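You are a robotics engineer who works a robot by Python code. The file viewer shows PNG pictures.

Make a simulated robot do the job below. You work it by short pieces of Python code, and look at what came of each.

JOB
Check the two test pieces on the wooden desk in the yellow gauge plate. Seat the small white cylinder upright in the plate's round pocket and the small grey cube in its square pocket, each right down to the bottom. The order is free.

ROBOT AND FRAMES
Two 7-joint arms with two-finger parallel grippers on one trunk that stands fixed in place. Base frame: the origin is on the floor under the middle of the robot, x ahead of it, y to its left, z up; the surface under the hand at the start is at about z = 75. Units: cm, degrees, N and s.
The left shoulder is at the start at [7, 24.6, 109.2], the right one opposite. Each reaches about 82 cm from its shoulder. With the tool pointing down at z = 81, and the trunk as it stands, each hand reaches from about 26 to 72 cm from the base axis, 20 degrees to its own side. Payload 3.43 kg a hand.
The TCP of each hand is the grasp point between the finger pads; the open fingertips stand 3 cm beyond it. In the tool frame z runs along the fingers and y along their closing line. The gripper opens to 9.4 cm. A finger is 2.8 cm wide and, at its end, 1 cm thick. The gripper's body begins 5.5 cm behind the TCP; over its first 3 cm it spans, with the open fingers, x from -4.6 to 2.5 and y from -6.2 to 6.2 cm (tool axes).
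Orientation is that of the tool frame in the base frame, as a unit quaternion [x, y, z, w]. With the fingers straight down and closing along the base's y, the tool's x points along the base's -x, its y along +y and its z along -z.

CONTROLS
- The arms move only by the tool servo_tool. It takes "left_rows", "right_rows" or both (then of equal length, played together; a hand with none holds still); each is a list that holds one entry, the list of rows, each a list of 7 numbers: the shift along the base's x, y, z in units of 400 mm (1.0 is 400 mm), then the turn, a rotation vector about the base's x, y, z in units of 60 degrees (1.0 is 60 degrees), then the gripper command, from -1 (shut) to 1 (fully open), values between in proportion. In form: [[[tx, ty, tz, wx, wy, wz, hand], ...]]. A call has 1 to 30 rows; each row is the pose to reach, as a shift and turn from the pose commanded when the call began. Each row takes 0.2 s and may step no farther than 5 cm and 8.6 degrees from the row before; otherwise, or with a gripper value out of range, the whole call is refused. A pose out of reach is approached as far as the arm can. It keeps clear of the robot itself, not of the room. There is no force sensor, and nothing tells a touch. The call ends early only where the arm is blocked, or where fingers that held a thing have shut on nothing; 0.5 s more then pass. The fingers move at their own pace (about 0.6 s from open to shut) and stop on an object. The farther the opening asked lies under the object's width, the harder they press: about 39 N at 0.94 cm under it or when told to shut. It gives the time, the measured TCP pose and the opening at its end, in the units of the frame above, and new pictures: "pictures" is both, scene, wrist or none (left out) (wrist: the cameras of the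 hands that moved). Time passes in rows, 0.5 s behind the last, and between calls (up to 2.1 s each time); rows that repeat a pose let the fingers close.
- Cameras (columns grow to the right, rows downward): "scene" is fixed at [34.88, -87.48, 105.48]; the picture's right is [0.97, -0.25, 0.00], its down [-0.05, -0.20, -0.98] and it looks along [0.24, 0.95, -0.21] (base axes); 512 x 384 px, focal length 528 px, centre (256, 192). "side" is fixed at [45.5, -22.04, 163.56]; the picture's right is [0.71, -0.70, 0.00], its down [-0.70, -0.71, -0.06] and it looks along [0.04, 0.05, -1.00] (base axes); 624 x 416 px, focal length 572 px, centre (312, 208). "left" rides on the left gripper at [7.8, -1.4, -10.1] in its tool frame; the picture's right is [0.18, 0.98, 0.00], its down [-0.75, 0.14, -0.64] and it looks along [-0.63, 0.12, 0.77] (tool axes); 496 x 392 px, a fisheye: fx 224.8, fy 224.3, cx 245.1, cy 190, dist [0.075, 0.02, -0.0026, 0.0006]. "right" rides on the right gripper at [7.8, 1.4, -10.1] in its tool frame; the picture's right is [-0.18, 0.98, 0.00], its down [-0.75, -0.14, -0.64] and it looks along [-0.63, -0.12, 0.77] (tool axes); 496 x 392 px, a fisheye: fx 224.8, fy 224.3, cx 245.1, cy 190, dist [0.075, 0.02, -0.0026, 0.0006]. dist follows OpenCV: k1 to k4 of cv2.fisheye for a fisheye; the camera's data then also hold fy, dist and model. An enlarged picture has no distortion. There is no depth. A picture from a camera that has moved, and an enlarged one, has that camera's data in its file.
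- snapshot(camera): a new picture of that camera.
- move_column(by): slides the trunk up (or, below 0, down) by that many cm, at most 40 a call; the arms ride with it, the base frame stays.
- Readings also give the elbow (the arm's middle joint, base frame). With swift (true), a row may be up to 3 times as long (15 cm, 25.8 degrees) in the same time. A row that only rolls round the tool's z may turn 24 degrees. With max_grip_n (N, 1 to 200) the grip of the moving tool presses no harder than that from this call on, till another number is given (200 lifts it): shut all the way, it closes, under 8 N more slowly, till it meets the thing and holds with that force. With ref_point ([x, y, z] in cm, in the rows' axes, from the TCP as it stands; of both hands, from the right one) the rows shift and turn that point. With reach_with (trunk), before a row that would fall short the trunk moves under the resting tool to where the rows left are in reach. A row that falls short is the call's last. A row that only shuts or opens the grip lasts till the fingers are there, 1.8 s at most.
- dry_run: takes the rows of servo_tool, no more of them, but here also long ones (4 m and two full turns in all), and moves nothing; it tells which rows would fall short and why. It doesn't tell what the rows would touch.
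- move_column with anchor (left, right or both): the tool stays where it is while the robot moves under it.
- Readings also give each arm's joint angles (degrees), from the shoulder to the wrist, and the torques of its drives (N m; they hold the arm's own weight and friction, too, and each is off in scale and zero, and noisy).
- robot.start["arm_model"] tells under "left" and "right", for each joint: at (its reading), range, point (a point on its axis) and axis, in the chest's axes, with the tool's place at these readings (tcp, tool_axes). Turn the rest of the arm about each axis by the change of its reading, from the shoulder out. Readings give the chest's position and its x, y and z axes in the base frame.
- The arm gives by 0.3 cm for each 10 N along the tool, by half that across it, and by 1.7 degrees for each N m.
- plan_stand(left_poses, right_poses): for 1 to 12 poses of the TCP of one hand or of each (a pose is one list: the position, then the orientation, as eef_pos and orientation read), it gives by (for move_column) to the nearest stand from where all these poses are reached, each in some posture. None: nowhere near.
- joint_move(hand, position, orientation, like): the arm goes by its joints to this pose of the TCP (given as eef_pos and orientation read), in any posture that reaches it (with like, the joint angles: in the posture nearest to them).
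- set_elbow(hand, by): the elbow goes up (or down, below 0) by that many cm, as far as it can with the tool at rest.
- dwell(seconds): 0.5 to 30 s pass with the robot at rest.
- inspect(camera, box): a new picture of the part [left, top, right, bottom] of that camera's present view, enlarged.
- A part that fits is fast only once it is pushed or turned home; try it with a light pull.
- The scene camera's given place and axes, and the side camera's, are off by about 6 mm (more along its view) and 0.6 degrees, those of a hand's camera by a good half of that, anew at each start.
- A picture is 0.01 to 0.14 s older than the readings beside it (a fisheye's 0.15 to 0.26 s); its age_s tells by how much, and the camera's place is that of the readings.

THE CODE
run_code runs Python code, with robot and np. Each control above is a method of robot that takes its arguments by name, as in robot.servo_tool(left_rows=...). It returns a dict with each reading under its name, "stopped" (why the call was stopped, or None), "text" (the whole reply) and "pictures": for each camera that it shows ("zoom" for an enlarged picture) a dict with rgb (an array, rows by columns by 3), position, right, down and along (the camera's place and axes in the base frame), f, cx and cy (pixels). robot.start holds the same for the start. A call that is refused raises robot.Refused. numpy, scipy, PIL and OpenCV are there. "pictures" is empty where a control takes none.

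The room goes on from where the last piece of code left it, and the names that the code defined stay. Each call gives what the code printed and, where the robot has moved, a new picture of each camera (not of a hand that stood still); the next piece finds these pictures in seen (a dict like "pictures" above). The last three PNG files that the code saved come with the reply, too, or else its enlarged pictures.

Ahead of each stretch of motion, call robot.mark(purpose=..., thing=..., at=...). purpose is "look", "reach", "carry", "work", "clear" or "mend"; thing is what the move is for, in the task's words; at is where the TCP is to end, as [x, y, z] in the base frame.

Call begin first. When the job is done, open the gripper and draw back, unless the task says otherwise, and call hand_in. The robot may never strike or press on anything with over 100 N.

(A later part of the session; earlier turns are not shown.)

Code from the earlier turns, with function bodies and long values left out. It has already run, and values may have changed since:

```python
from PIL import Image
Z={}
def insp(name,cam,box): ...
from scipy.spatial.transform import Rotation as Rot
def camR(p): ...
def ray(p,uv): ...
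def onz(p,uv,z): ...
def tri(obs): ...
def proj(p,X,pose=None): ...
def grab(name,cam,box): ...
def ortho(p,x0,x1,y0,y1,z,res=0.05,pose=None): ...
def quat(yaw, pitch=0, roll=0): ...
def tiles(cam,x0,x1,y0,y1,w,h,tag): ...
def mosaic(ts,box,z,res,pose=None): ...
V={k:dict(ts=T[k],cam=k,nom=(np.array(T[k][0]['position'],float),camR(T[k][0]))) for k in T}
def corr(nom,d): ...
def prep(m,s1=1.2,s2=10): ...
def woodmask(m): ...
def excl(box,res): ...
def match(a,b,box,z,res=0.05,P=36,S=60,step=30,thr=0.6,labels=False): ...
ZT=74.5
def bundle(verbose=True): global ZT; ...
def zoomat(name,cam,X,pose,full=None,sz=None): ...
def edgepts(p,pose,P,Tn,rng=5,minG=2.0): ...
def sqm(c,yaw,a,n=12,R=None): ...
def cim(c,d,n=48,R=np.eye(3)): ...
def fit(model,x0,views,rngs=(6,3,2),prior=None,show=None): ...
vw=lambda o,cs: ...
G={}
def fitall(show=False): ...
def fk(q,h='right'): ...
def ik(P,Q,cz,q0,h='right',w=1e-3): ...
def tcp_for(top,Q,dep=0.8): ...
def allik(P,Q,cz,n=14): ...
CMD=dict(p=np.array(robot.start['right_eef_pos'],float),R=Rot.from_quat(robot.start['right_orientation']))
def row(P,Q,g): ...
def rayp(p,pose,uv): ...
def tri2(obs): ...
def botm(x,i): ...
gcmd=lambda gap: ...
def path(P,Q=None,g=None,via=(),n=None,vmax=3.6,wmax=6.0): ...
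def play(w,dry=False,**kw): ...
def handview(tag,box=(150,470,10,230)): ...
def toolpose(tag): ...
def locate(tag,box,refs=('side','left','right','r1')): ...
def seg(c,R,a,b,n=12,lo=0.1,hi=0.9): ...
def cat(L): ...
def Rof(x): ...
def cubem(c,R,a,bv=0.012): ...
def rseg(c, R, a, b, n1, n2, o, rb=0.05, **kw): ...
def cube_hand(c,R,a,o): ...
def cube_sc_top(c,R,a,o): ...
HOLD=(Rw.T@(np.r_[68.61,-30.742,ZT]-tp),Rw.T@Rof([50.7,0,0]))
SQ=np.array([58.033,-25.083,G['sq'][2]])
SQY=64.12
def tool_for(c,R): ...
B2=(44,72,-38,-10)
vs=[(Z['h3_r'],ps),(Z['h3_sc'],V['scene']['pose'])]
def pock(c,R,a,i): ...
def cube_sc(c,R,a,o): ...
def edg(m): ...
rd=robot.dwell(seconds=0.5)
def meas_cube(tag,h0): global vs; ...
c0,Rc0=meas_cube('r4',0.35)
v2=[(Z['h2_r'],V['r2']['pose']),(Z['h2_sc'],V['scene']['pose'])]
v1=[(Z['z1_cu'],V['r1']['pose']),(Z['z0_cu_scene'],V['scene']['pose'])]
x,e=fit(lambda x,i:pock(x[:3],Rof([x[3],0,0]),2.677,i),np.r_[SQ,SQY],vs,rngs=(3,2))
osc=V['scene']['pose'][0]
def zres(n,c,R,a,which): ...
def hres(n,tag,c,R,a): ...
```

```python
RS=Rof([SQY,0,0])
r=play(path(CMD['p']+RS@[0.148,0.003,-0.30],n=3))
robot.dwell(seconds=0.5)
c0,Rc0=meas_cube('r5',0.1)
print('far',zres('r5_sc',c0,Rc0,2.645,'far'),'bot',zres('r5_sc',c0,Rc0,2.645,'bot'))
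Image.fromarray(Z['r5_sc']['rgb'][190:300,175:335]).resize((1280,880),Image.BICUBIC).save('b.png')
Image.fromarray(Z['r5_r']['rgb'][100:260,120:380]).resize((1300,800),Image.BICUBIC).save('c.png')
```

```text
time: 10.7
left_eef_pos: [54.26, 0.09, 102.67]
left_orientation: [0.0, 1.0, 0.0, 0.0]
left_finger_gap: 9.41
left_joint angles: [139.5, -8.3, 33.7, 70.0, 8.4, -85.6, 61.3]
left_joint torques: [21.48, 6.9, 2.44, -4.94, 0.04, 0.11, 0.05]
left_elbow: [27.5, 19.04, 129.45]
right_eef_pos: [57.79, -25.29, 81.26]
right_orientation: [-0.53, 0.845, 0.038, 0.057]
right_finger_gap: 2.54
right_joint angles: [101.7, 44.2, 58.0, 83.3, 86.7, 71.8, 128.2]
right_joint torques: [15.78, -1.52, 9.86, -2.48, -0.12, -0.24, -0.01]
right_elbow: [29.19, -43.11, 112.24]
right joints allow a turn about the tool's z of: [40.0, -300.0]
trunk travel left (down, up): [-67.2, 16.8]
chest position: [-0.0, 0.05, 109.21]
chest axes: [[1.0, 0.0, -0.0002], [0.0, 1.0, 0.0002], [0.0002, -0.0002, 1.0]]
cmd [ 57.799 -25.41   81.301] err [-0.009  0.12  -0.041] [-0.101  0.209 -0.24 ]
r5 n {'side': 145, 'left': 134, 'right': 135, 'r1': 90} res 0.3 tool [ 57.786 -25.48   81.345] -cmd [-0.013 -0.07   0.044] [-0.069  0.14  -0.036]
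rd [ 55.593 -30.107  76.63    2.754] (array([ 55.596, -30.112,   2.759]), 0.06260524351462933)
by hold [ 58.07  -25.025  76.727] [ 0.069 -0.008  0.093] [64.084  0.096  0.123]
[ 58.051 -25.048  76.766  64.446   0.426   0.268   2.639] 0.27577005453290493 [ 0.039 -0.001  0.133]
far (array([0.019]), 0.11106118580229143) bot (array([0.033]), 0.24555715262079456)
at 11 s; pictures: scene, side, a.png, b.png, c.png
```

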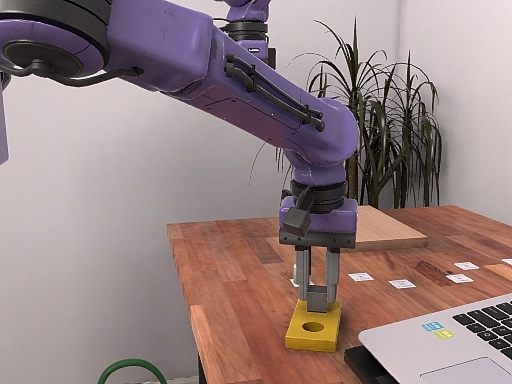

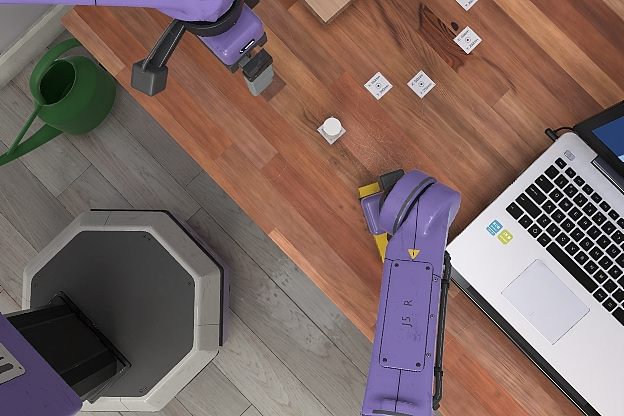

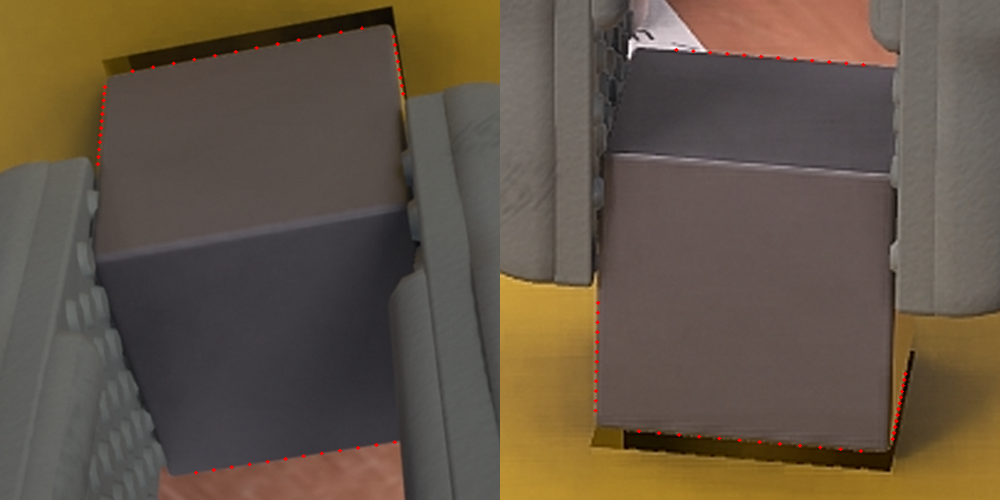

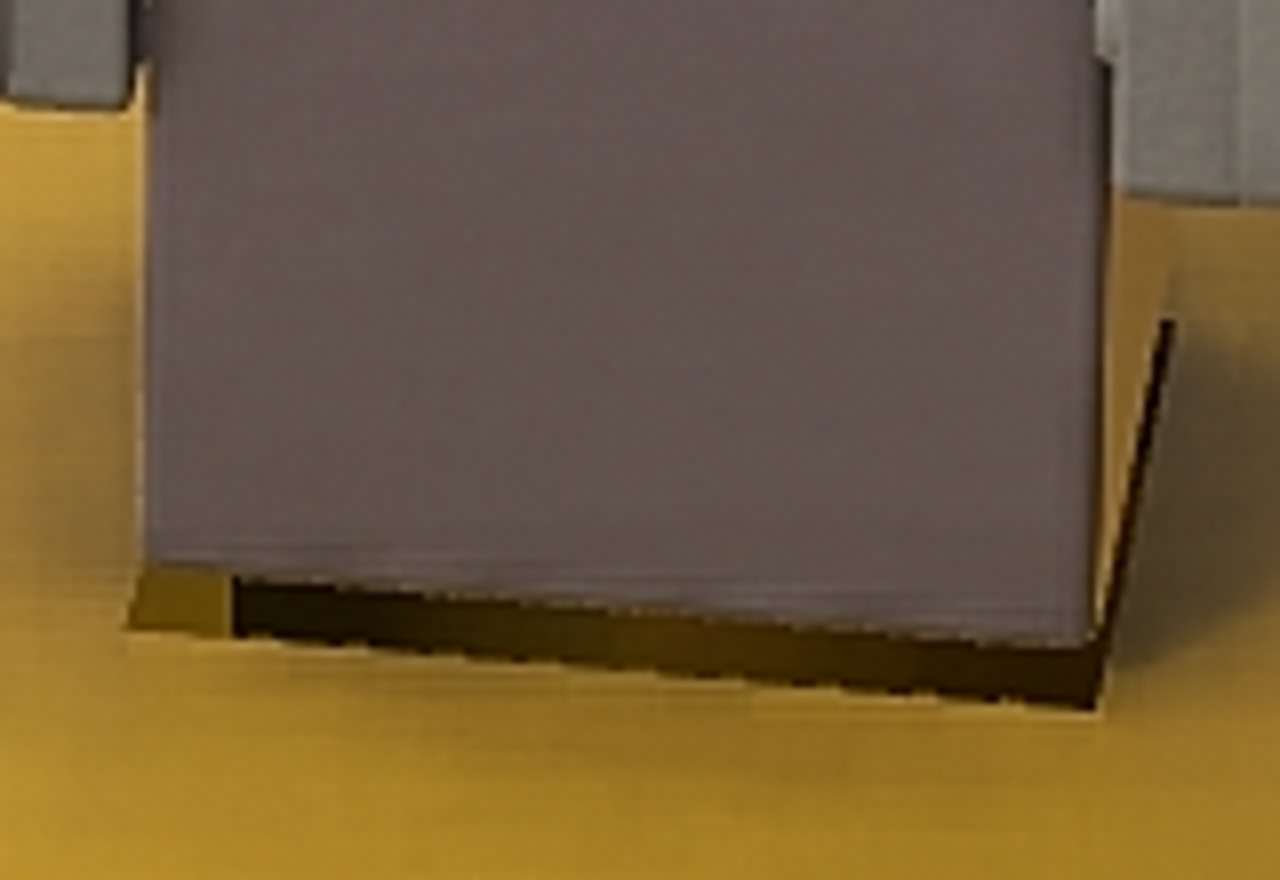

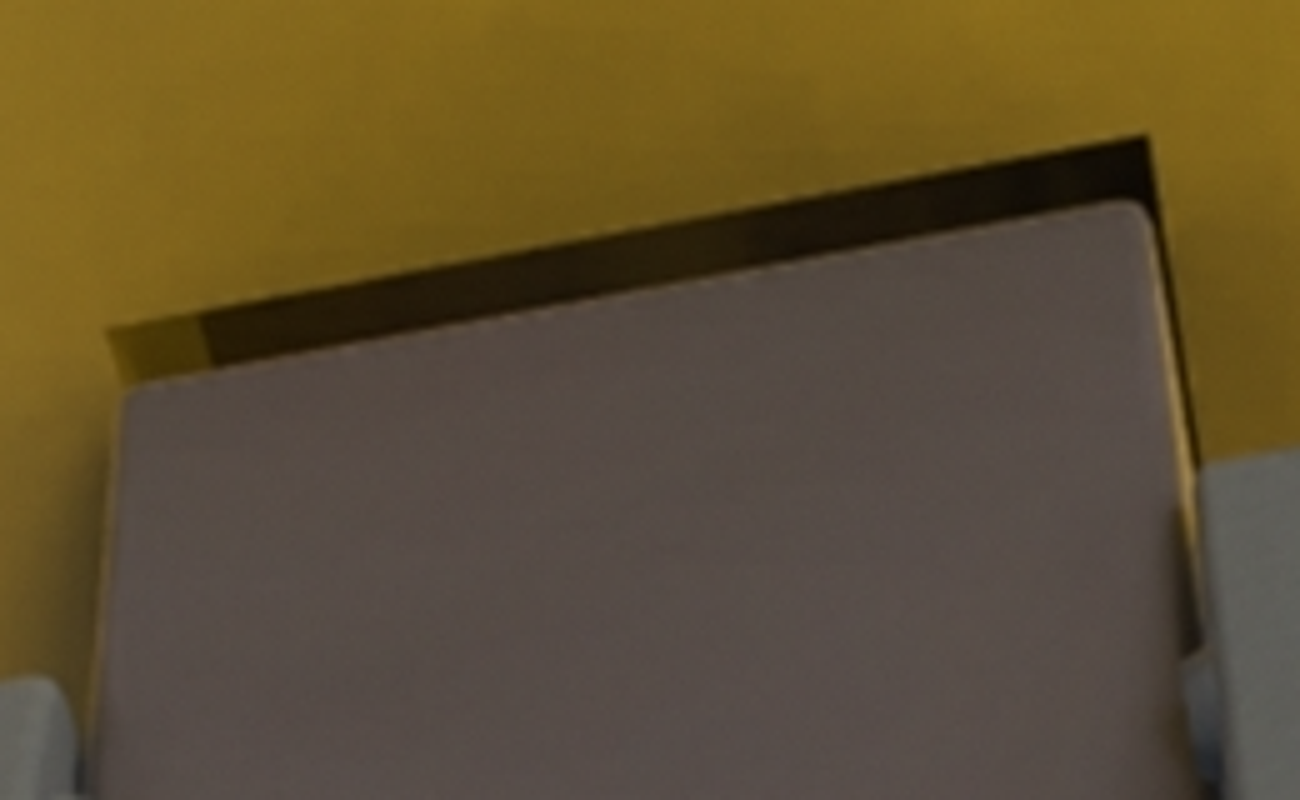

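```python
p0=CMD['p'].copy()
w=[(p0+RS@np.array(d),CMD['R'],-1.0) for d in [(-0.048,0.003,-0.03),(-0.05,0.003,-0.08),(-0.05,0.003,-0.17),(-0.05,0.003,-0.3),(-0.05,0.003,-0.45)]]
r=play(w)
robot.dwell(seconds=0.5)
c0,Rc0=meas_cube('r6',0)
print('far',zres('r6_sc',c0,Rc0,2.645,'far'))
Image.fromarray(Z['r6_sc']['rgb']).resize((1024,768),Image.BICUBIC).save('b.png')
Image.fromarray(Z['r6_r']['rgb']).resize((992,992),Image.BICUBIC).save('c.png')
```

```text
time: 12.4
left_eef_pos: [54.19, 0.1, 102.7]
left_orientation: [0.0, 1.0, 0.0, 0.0]
left_finger_gap: 9.41
left_joint angles: [139.5, -8.3, 33.7, 70.0, 8.4, -85.6, 61.3]
left_joint torques: [21.21, 6.84, 2.49, -4.88, -0.01, 0.2, 0.04]
left_elbow: [27.5, 19.04, 129.45]
right_eef_pos: [57.76, -25.46, 81.16]
right_orientation: [-0.53, 0.845, 0.039, 0.058]
right_finger_gap: 2.54
right_joint angles: [101.4, 44.2, 58.1, 83.2, 86.8, 71.5, 128.2]
right_joint torques: [13.34, -1.89, 7.93, -1.82, -0.09, -0.22, -0.12]
right_elbow: [29.34, -42.89, 112.19]
right joints allow a turn about the tool's z of: [40.0, -300.0]
trunk travel left (down, up): [-67.2, 16.8]
chest position: [-0.04, -0.05, 109.18]
chest axes: [[1.0, 0.0, 0.0005], [0.0, 1.0, 0.0], [-0.0005, 0.0, 1.0]]
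cmd [ 57.775 -25.454  80.851] err [-0.015 -0.006  0.309] [ 0.057  0.173 -0.238]
r6 n {'side': 143, 'left': 131, 'right': 134, 'r1': 90} res 0.29 tool [ 57.704 -25.483  81.189] -cmd [-0.07  -0.029  0.338] [ 0.039  0.136 -0.061]
rd [ 55.593 -30.107  76.63    2.754] (array([ 55.596, -30.107,   2.759]), 0.06505028852056614)
by hold [ 57.99  -25.018  76.571] [ 0.039  0.067 -0.062] [64.059  0.139  0.025]
far (array([0.024]), 0.1183857433433147)
at 13 s; pictures: scene, side, b.png, c.png
```

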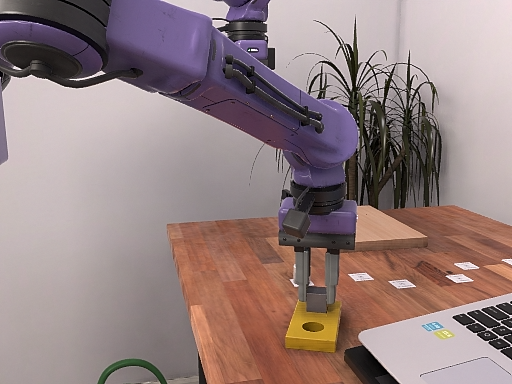

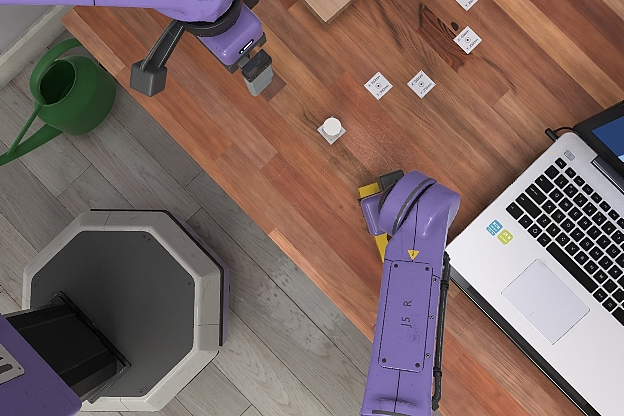

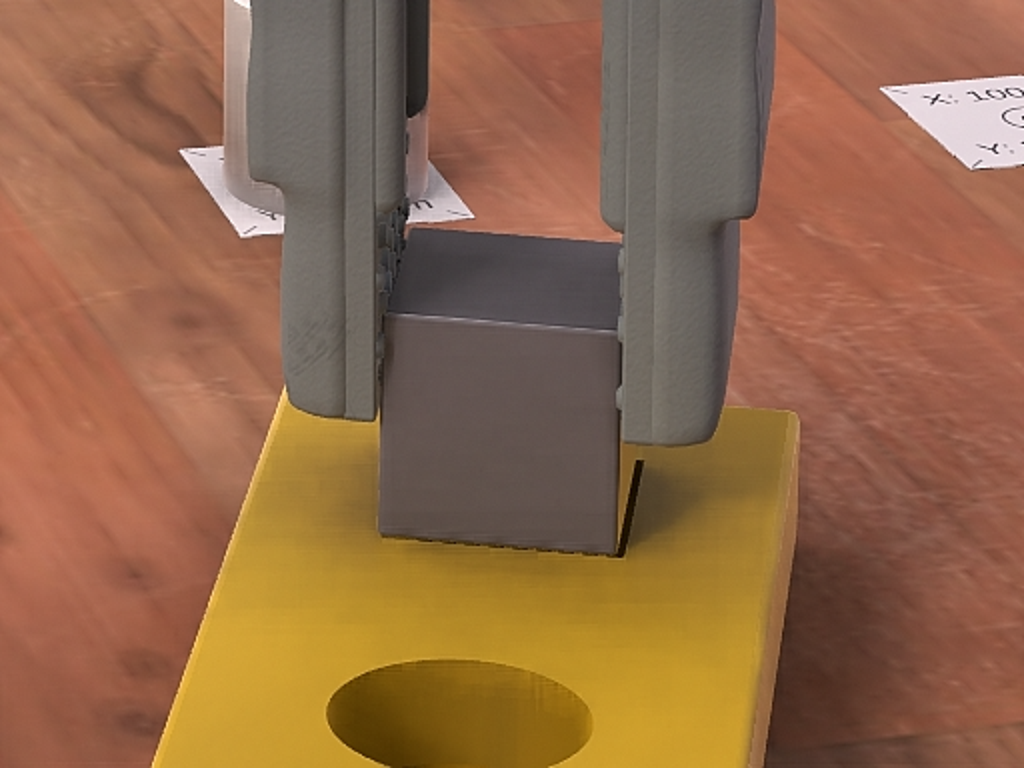

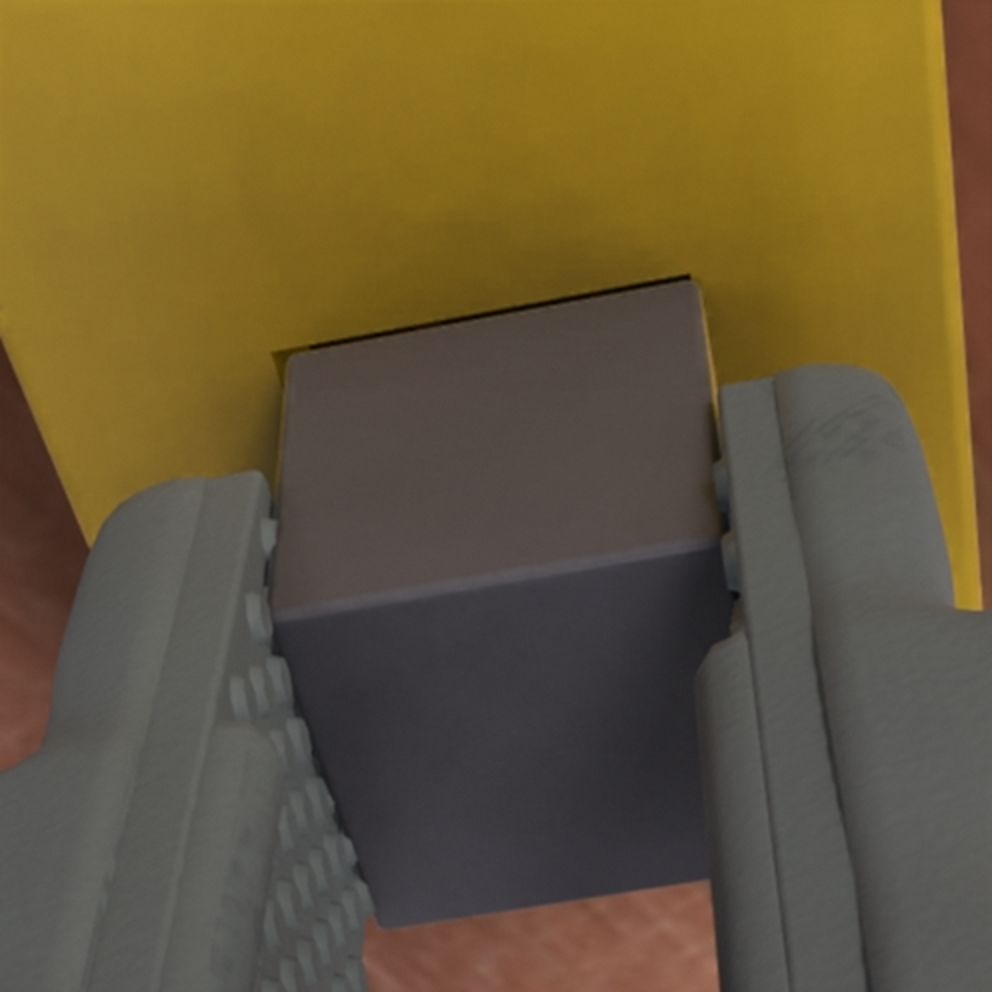

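```python
def piece_cmd():
    Rw=CMD['R'].as_matrix();return CMD['p']+Rw@HOLD[0],Rw@HOLD[1]
cb,Rb=piece_cmd();cb=cb+[0,0,0.325]   # commanded piece pose at rim level
def prow(d,tilt=(0,0),g=-1.0):
    P,R=tool_for(cb+RS@np.array(d,float),Rot.from_rotvec(RS@np.radians([tilt[0],tilt[1],0])).as_matrix()@Rb);return (P,R,g)
w=[prow((0,0,-0.15),(.5,-.5)),prow((0,0,-0.06),(1.3,-1.3)),prow((0,0,-0.06),(2,-2))]
w+=[prow((-0.07*s,-0.13*s,-0.06-0.04*s),(2,-2)) for s in (.25,.5,.75,1)]
w+=[prow((-0.07,-0.13,z),(2,-2)) for z in (-0.17,-0.26,-0.35)]
robot.mark(purpose='work',thing='small grey cube',at=[float(v) for v in prow((0,-0.07,-1.19))[0]])
r=play(w)
robot.dwell(seconds=0.5)
c0,Rc0=meas_cube('r7',0)
print('far',zres('r7_sc',c0,Rc0,2.645,'far'))
Image.fromarray(Z['r7_sc']['rgb']).resize((1024,768),Image.BICUBIC).save('b.png')
Image.fromarray(Z['r7_r']['rgb']).resize((992,992),Image.BICUBIC).save('c.png')
```

```text
time: 15.1
left_eef_pos: [54.07, 0.09, 102.67]
left_orientation: [0.0, 1.0, 0.0, 0.0]
left_finger_gap: 9.41
left_joint angles: [139.5, -8.3, 33.7, 70.0, 8.4, -85.6, 61.3]
left_joint torques: [21.39, 6.94, 2.38, -4.9, 0.02, 0.19, 0.03]
left_elbow: [27.5, 19.04, 129.45]
right_eef_pos: [57.95, -25.72, 81.01]
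right_orientation: [-0.529, 0.844, 0.063, 0.062]
right_finger_gap: 2.54
right_joint angles: [100.1, 44.8, 59.3, 81.1, 89.7, 72.1, 124.5]
right_joint torques: [13.82, -1.12, 7.11, -1.45, -0.2, -0.18, -0.05]
right_elbow: [29.39, -43.44, 111.62]
right joints allow a turn about the tool's z of: [50.0, -290.0]
trunk travel left (down, up): [-67.2, 16.8]
chest position: [-0.05, -0.03, 109.17]
chest axes: [[1.0, -0.0001, 0.0007], [0.0001, 1.0, -0.0002], [-0.0007, 0.0002, 1.0]]
cmd [ 57.936 -25.788  80.804] err [0.014 0.068 0.206] [-0.04   0.323 -0.121]
r7 n {'side': 145, 'left': 133, 'right': 136, 'r1': 90} res 0.33 tool [ 57.874 -25.827  81.155] -cmd [-0.062 -0.039  0.351] [-0.075  0.321 -0.087]
rd [ 55.593 -30.107  76.63    2.754] (array([ 55.664, -30.213,   2.762]), 0.06021844950654463)
by hold [ 58.071 -25.157  76.558] [-0.05  -0.066 -0.076] [64.06   2.256 -1.793]
far (array([0.021]), 0.09089831626439848)
at 16 s; pictures: scene, right, side, b.png, c.png
```

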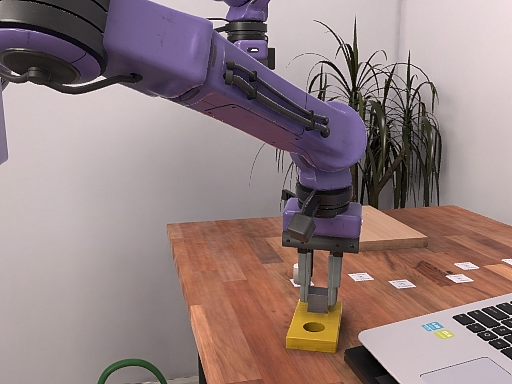

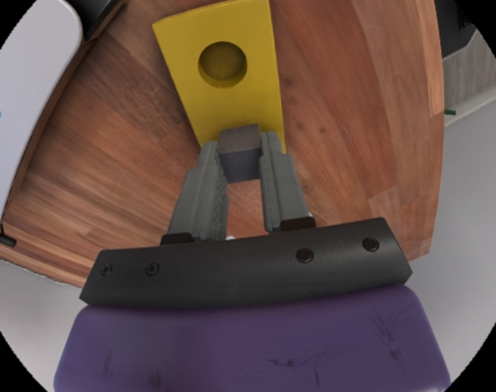

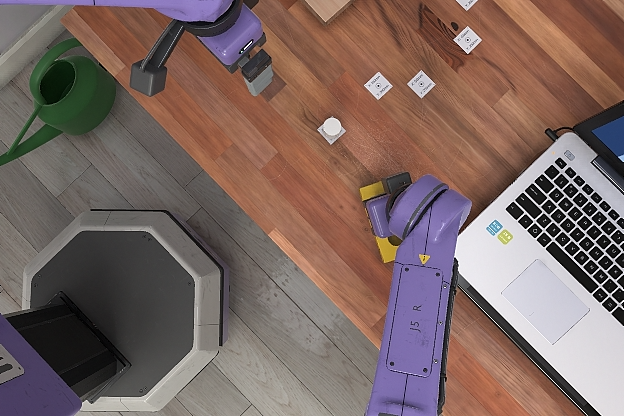

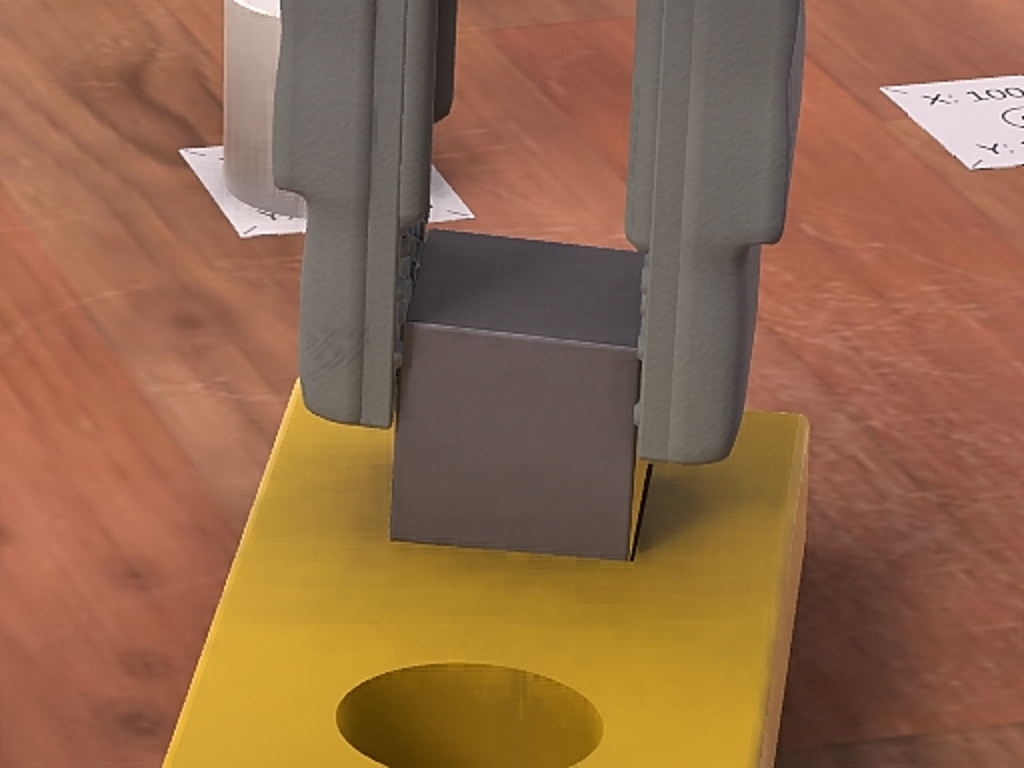

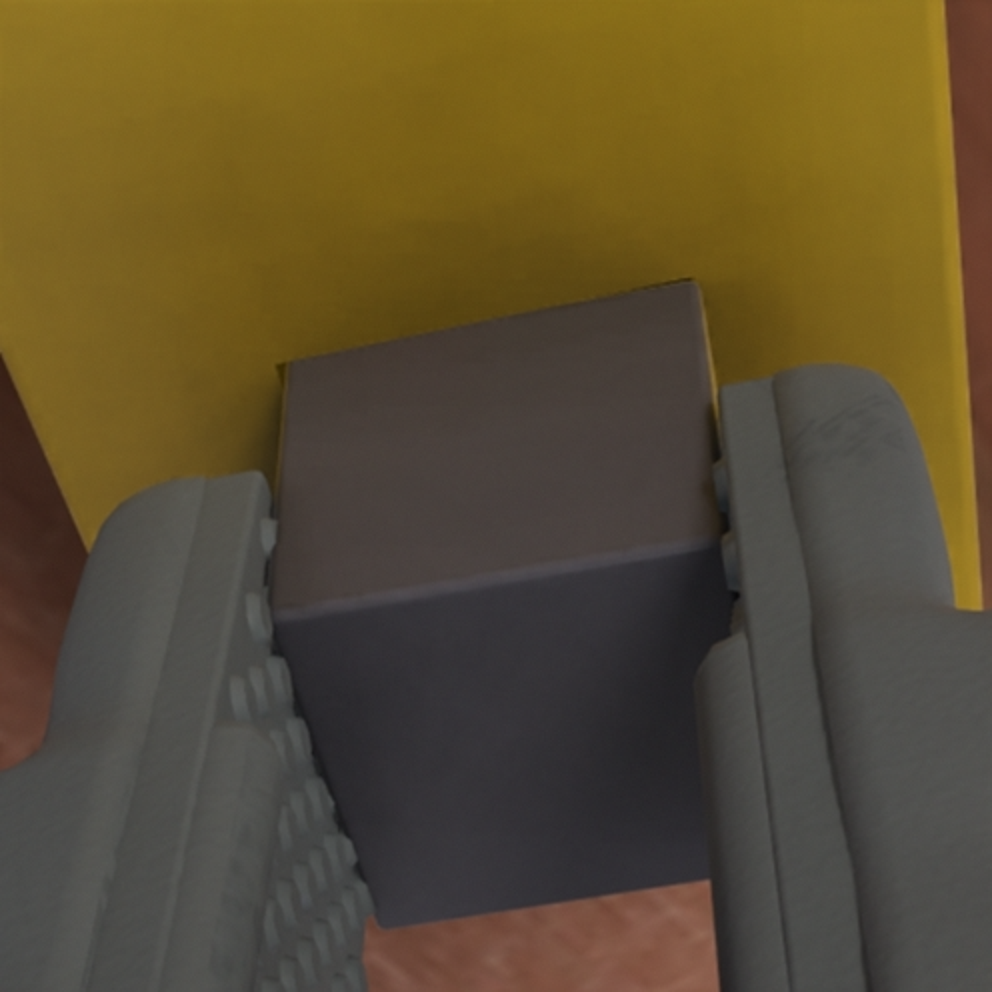

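```python
RDL=RS.T@(np.r_[55.596,-30.112,G['sq'][2]]-SQ)
def platem(c,R,d):
    return cat([cim(c+R@RDL,2.758),seg(c,R,[-8,d[0],0],[-1,d[0]+d[3],0],n=20,lo=0,hi=1),seg(c,R,[-8,-d[1],0],[-1,-d[1]+d[4],0],n=20,lo=0,hi=1)])
def platefit(tag,free=False):
    ps=V[tag]['pose'];ts=[p for p in V[tag]['ts'] if ((lambda u:((u>5)&(u<490)).all(1).sum())(proj(p,platem(SQ,RS,PD)[0],ps)))>15]
    if free: return fit(lambda x,i:platem(SQ,RS,x),PD,[(p,ps) for p in ts],rngs=(8,3,2))
    x,e=fit(lambda x,i:platem(SQ+RS@np.r_[x[:2],0],Rof([SQY+x[2],0,0]),PD),PL,[(p,ps) for p in ts],rngs=(12,4,2));PL[:]=x;return x,e
PD=np.array([2.97,2.97,0,0,0]);PL=np.zeros(3)
PD,e=platefit('r5',True);print(PD,e,RDL)
for t in ('r4','r5','r6','r7'): print(t,platefit(t))
```

```text
[ 2.98   2.957  0.     0.007 -0.005] 0.09597915545812416 [-5.588 -0.003  0.   ]
r4 (array([ 0.002,  0.001, -0.009]), 0.0728427112570706)
r5 (array([ 0.002,  0.   , -0.001]), 0.0753385532635426)
r6 (array([ 0.006,  0.001, -0.016]), 0.07657063918484613)
r7 (array([-0.063, -0.111, -0.025]), 0.1445218939482573)
at 16 s; pictures: none, as the robot has not moved
```

```python
w=[prow((-0.07,-0.13,-0.1),(2.5,-2.2)),prow((-0.07,-0.13,0.06),(3.4,-2.7)),prow((-0.07,-0.135,0.08),(4,-3))]
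w+=[prow((-0.07-0.07*s,-0.135-0.145*s,0.08-0.02*s),(4,-3)) for s in (.25,.5,.75,1)]
w+=[prow((-0.155,-0.30,-0.03),(4,-3)),prow((-0.165,-0.315,-0.13),(3.4,-2.6)),prow((-0.17,-0.32,-0.24),(2.3,-1.7)),prow((-0.17,-0.32,-0.36),(1.1,-0.8)),prow((-0.17,-0.32,-0.48),(0,0))]
robot.mark(purpose='mend',thing='small grey cube',at=[float(v) for v in w[-1][0]])
r=play(w)
robot.dwell(seconds=0.5)
c0,Rc0=meas_cube('r8',0);print('plate',platefit('r8'))
print('far',zres('r8_sc',c0,Rc0,2.645,'far'))
Image.fromarray(Z['r8_sc']['rgb']).resize((1024,768),Image.BICUBIC).save('b.png')
Image.fromarray(Z['r8_r']['rgb']).resize((992,992),Image.BICUBIC).save('c.png')
```

```text
time: 18.4
left_eef_pos: [54.19, 0.08, 102.65]
left_orientation: [0.0, 1.0, 0.0, 0.0]
left_finger_gap: 9.41
left_joint angles: [139.5, -8.3, 33.7, 70.0, 8.4, -85.6, 61.3]
left_joint torques: [21.59, 6.97, 2.51, -4.87, 0.05, 0.14, 0.03]
left_elbow: [27.5, 19.04, 129.45]
right_eef_pos: [57.91, -25.8, 80.56]
right_orientation: [-0.533, 0.844, 0.039, 0.058]
right_finger_gap: 2.54
right_joint angles: [100.8, 44.1, 58.0, 82.4, 86.9, 71.1, 127.5]
right_joint torques: [16.54, -0.95, 9.54, -1.82, -0.12, -0.2, -0.07]
right_elbow: [29.25, -43.1, 111.92]
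right joints allow a turn about the tool's z of: [40.0, -300.0]
trunk travel left (down, up): [-67.2, 16.8]
chest position: [-0.05, -0.0, 109.16]
chest axes: [[1.0, 0.0, -0.0003], [0.0, 1.0, 0.0], [0.0003, 0.0, 1.0]]
cmd [ 57.988 -25.746  80.696] err [-0.078 -0.054 -0.136] [0.041 0.153 0.113]
r8 n {'side': 144, 'left': 132, 'right': 137, 'r1': 91} res 0.3 tool [ 57.919 -25.824  80.686] -cmd [-0.07  -0.078 -0.011] [-0.039  0.031  0.168]
rd [ 55.593 -30.107  76.63    2.754] (array([ 55.649, -30.214,   2.696]), 0.2795607949134446)
by hold [ 58.211 -25.365  76.068] [-0.176 -0.283 -0.566] [64.288  0.011  0.049]
plate (array([-0.187, -0.261,  0.316]), 0.07527139861725313)
far (array([0.025]), 0.12454233124425941)
at 19 s; pictures: scene, right, side, b.png, c.png
```

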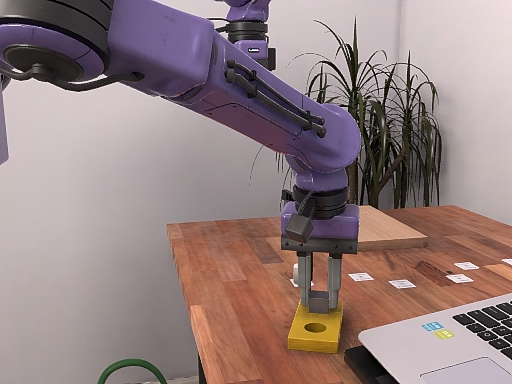

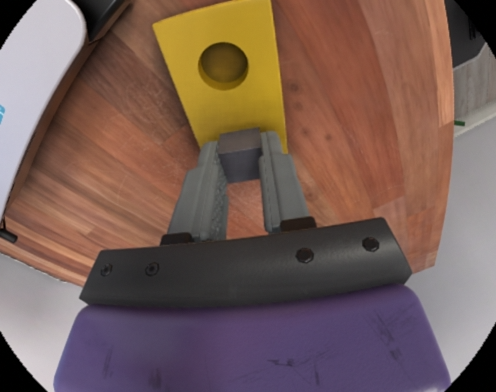

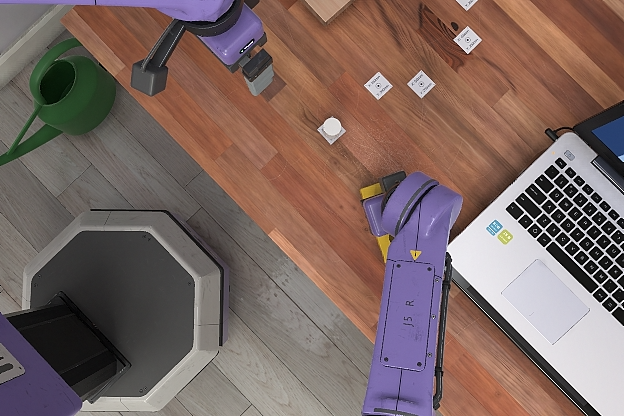

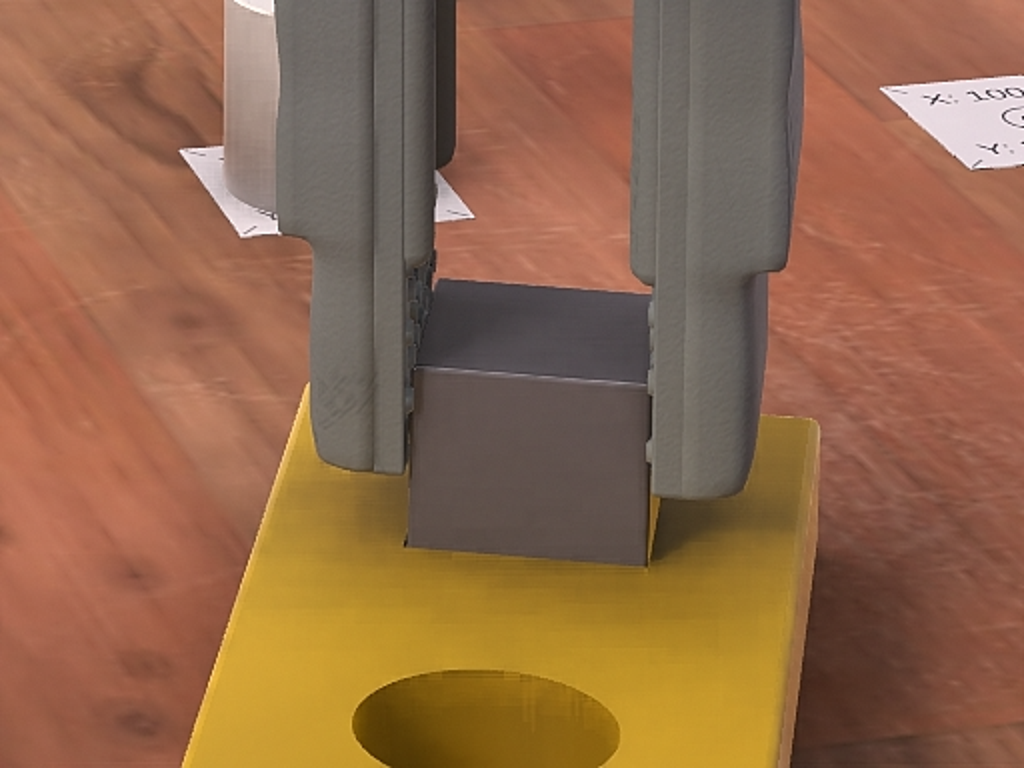

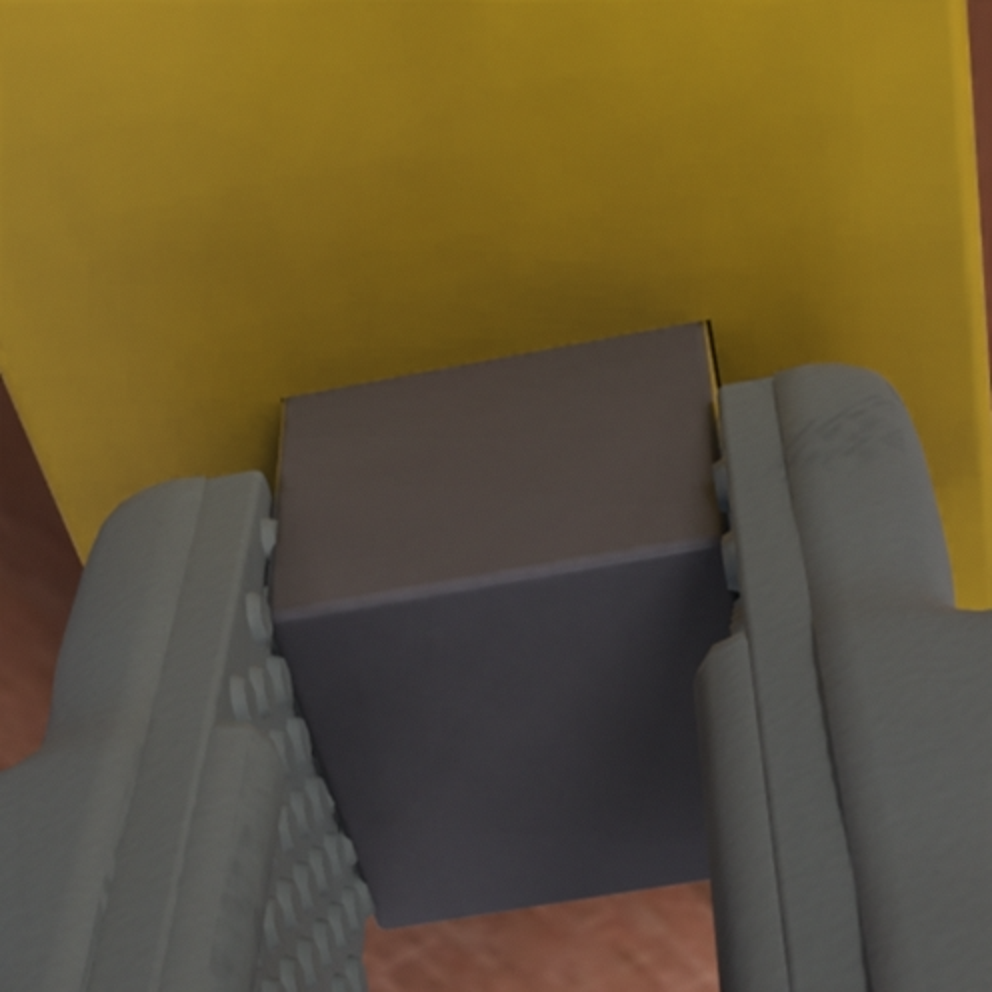

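```python
P1,R1,_=prow((-0.17,-0.32,-1.38))
robot.mark(purpose='work',thing='small grey cube',at=[float(v) for v in P1+[0,0,0.2]])
r=play(path(P1,R1,n=6))
c0,Rc0=meas_cube('r9',0);print('plate',platefit('r9'))
print('far',zres('r9_sc',c0,Rc0,2.645,'far'))
Image.fromarray(Z['r9_sc']['rgb']).resize((1024,768),Image.BICUBIC).save('b.png')
Image.fromarray(Z['r9_r']['rgb']).resize((992,992),Image.BICUBIC).save('c.png')
```

```text
time: 20.4
left_eef_pos: [54.14, 0.08, 102.68]
left_orientation: [0.0, 1.0, 0.0, 0.0]
left_finger_gap: 9.41
left_joint angles: [139.5, -8.3, 33.7, 70.0, 8.4, -85.6, 61.3]
left_joint torques: [21.29, 6.74, 2.42, -4.96, 0.05, 0.14, 0.04]
left_elbow: [27.5, 19.04, 129.45]
right_eef_pos: [58.11, -25.8, 79.93]
right_orientation: [-0.532, 0.844, 0.038, 0.06]
right_finger_gap: 2.54
right_joint angles: [99.9, 43.8, 58.0, 81.9, 86.9, 70.1, 127.7]
right_joint torques: [14.07, -1.47, 8.39, -1.97, -0.1, -0.14, -0.12]
right_elbow: [29.58, -42.93, 111.45]
right joints allow a turn about the tool's z of: [40.0, -300.0]
trunk travel left (down, up): [-67.2, 16.8]
chest position: [-0.01, -0.03, 109.11]
chest axes: [[1.0, 0.0, 0.0003], [0.0, 1.0, 0.0], [-0.0003, 0.0, 1.0]]
cmd [ 57.988 -25.746  79.796] err [ 0.122 -0.054  0.134] [ 0.073 -0.097  0.001]
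r9 n {'side': 142, 'left': 131, 'right': 135, 'r1': 91} res 0.33 tool [ 57.96  -25.779  79.999] -cmd [-0.028 -0.033  0.203] [-0.014 -0.088  0.157]
rd [ 55.593 -30.107  76.63    2.754] (array([ 55.708, -30.257,   2.675]), 0.8476818574011116)
by hold [ 58.262 -25.318  75.382] [-0.112 -0.308 -1.252] [64.277 -0.085 -0.026]
plate (array([-0.151, -0.285,  0.34 ]), 0.10152108192999236)
far (array([0.021]), 0.11038240839232868)
at 20 s; pictures: scene, right, side, b.png, c.png
```

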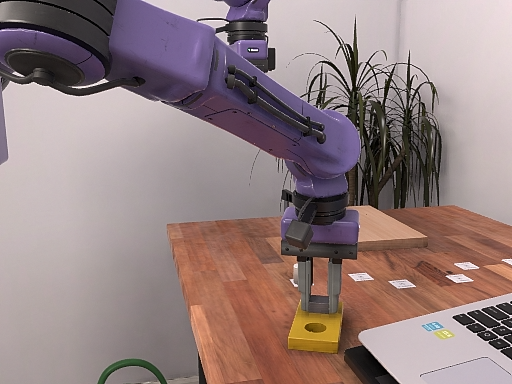

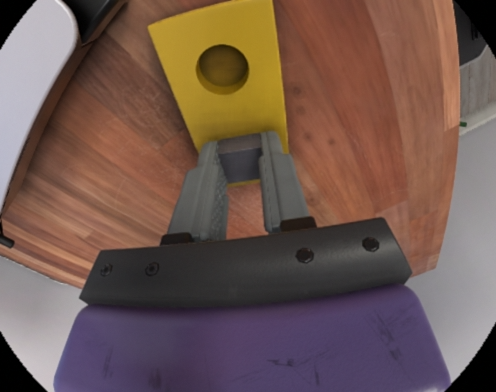

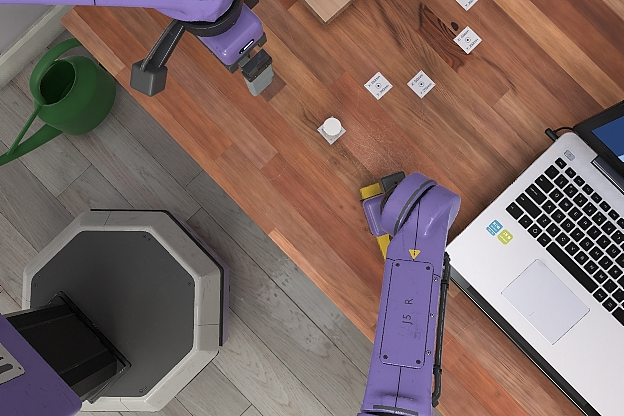

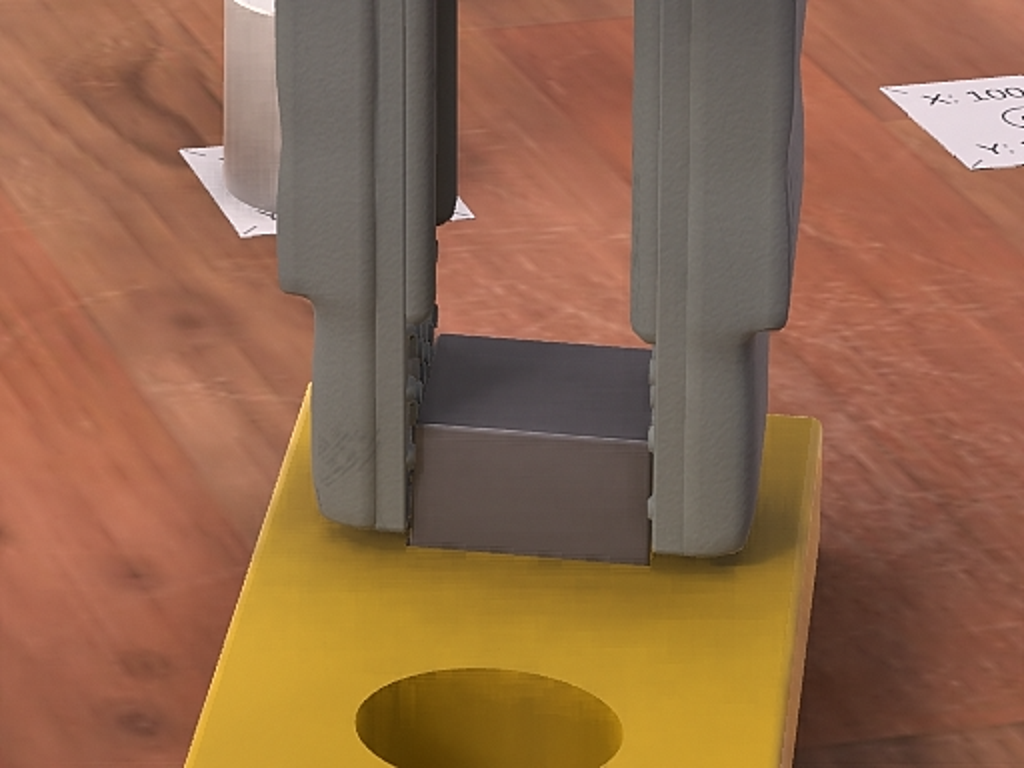

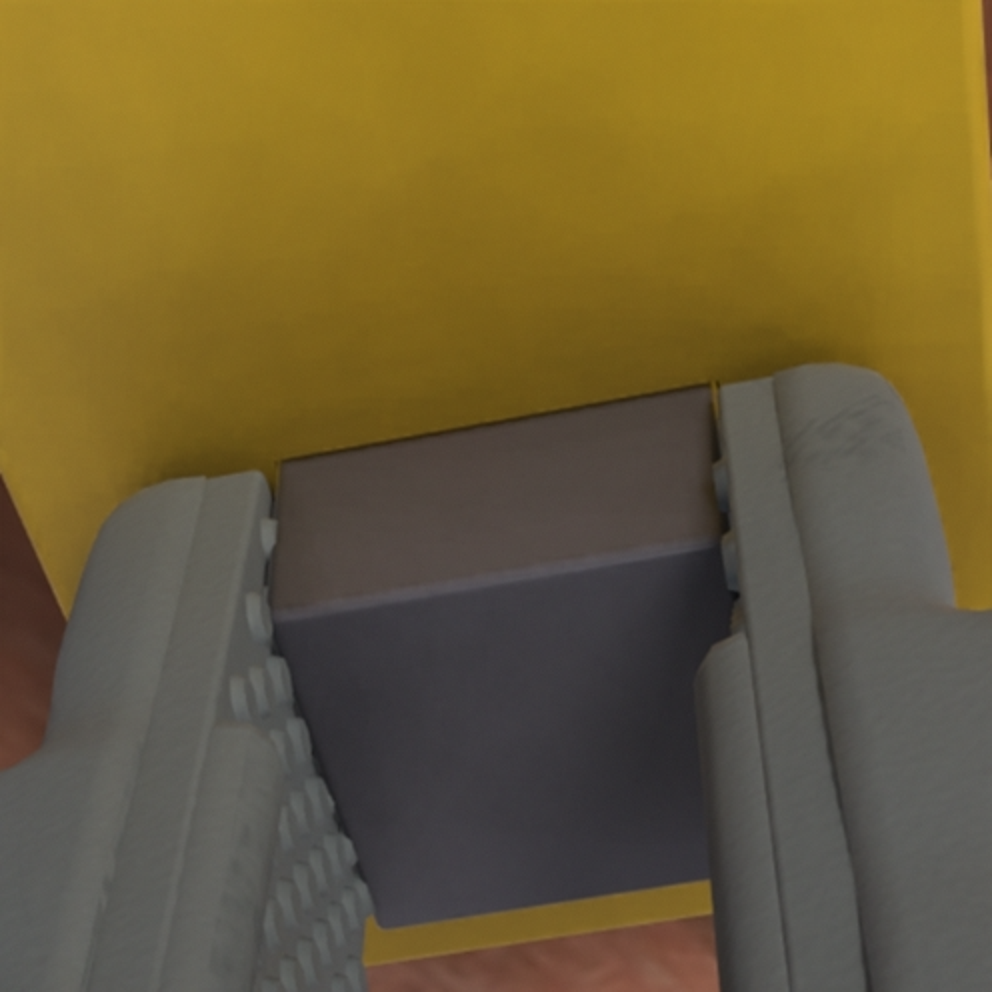

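```python
CY=np.r_[G['cyl'][:2],ZT]
Pc,Rcy=tool_for(CY+[0.03,0.06,0.12],Rb)
p0=CMD['p'].copy();g=gcmd(4.8)
w0=[(p0+[0,0,0.1],CMD['R'],gcmd(3.2)),(p0+[0,0,0.2],CMD['R'],gcmd(4.2)),(p0+[0,0,0.25],CMD['R'],g)]
print(play(w0+[(p0+[0,0,4],CMD['R'],g),(Pc+[0,0,4],Rcy,g),(Pc,Rcy,g)],dry=True))
robot.mark(purpose='clear',thing='small grey cube',at=[float(v) for v in w0[-1][0]])
r=play(w0)
assert r['right_finger_gap']>4.2
w=path(Pc,Rcy,via=[CMD['p']+[0,0,5],(CMD['p']+Pc)/2+[0,0,4],Pc+[0,0,5.5]],n=15)
robot.mark(purpose='reach',thing='small white cylinder',at=[float(v) for v in Pc])
r=play(w)
p=grab('tmp','right',[175,80,305,210]);Image.fromarray(p['rgb']).resize((992,992),Image.BICUBIC).save('b.png')
p=zoomat('tmp','scene',CY+[0,0,2],V['scene']['pose']);Image.fromarray(p['rgb']).resize((1024,768),Image.BICUBIC).save('a.png')
```

```text
every row is in reach
time: 21.4
left_eef_pos: [54.18, 0.07, 102.67]
left_orientation: [0.0, 1.0, 0.0, 0.0]
left_finger_gap: 9.41
left_joint angles: [139.5, -8.3, 33.7, 70.0, 8.4, -85.6, 61.3]
left_joint torques: [21.54, 6.81, 2.39, -4.96, 0.03, 0.17, 0.04]
left_elbow: [27.5, 19.04, 129.45]
right_eef_pos: [58.12, -25.66, 79.95]
right_orientation: [-0.532, 0.844, 0.038, 0.06]
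right_finger_gap: 4.78
right_joint angles: [100.0, 43.9, 58.0, 82.0, 86.9, 70.1, 127.8]
right_joint torques: [16.9, -0.51, 9.76, -1.63, -0.08, -0.05, -0.13]
right_elbow: [29.61, -42.85, 111.48]
right joints allow a turn about the tool's z of: [40.0, -300.0]
trunk travel left (down, up): [-67.2, 16.8]
chest position: [0.03, -0.05, 109.1]
chest axes: [[1.0, 0.0, -0.0001], [0.0, 1.0, 0.0001], [0.0001, -0.0001, 1.0]]
cmd [ 57.988 -25.746  80.046] err [ 0.132  0.086 -0.096] [ 0.073 -0.097  0.001]
time: 24.6
left_eef_pos: [54.19, 0.07, 102.66]
left_orientation: [0.0, 1.0, 0.0, 0.0]
left_finger_gap: 9.41
left_joint angles: [139.5, -8.3, 33.7, 70.0, 8.4, -85.6, 61.3]
left_joint torques: [21.38, 7.25, 2.43, -4.89, 0.02, 0.14, 0.03]
left_elbow: [27.5, 19.04, 129.45]
right_eef_pos: [60.09, -11.93, 79.91]
right_orientation: [-0.531, 0.844, 0.039, 0.059]
right_finger_gap: 4.78
right_joint angles: [95.9, 24.1, 62.2, 72.3, 87.3, 70.8, 138.8]
right_joint torques: [17.35, -0.48, 9.07, -2.53, -0.16, -0.21, -0.01]
right_elbow: [34.4, -33.95, 110.7]
right joints allow a turn about the tool's z of: [30.0, -310.0]
trunk travel left (down, up): [-67.2, 16.8]
chest position: [-0.01, -0.04, 109.27]
chest axes: [[1.0, 0.0, -0.0002], [0.0, 1.0, 0.0002], [0.0002, -0.0002, 1.0]]
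cmd [ 60.063 -11.911  79.771] err [ 0.027 -0.019  0.139] [ 0.116  0.065 -0.084]
at 25 s; pictures: scene, right, side, b.png, a.png
```

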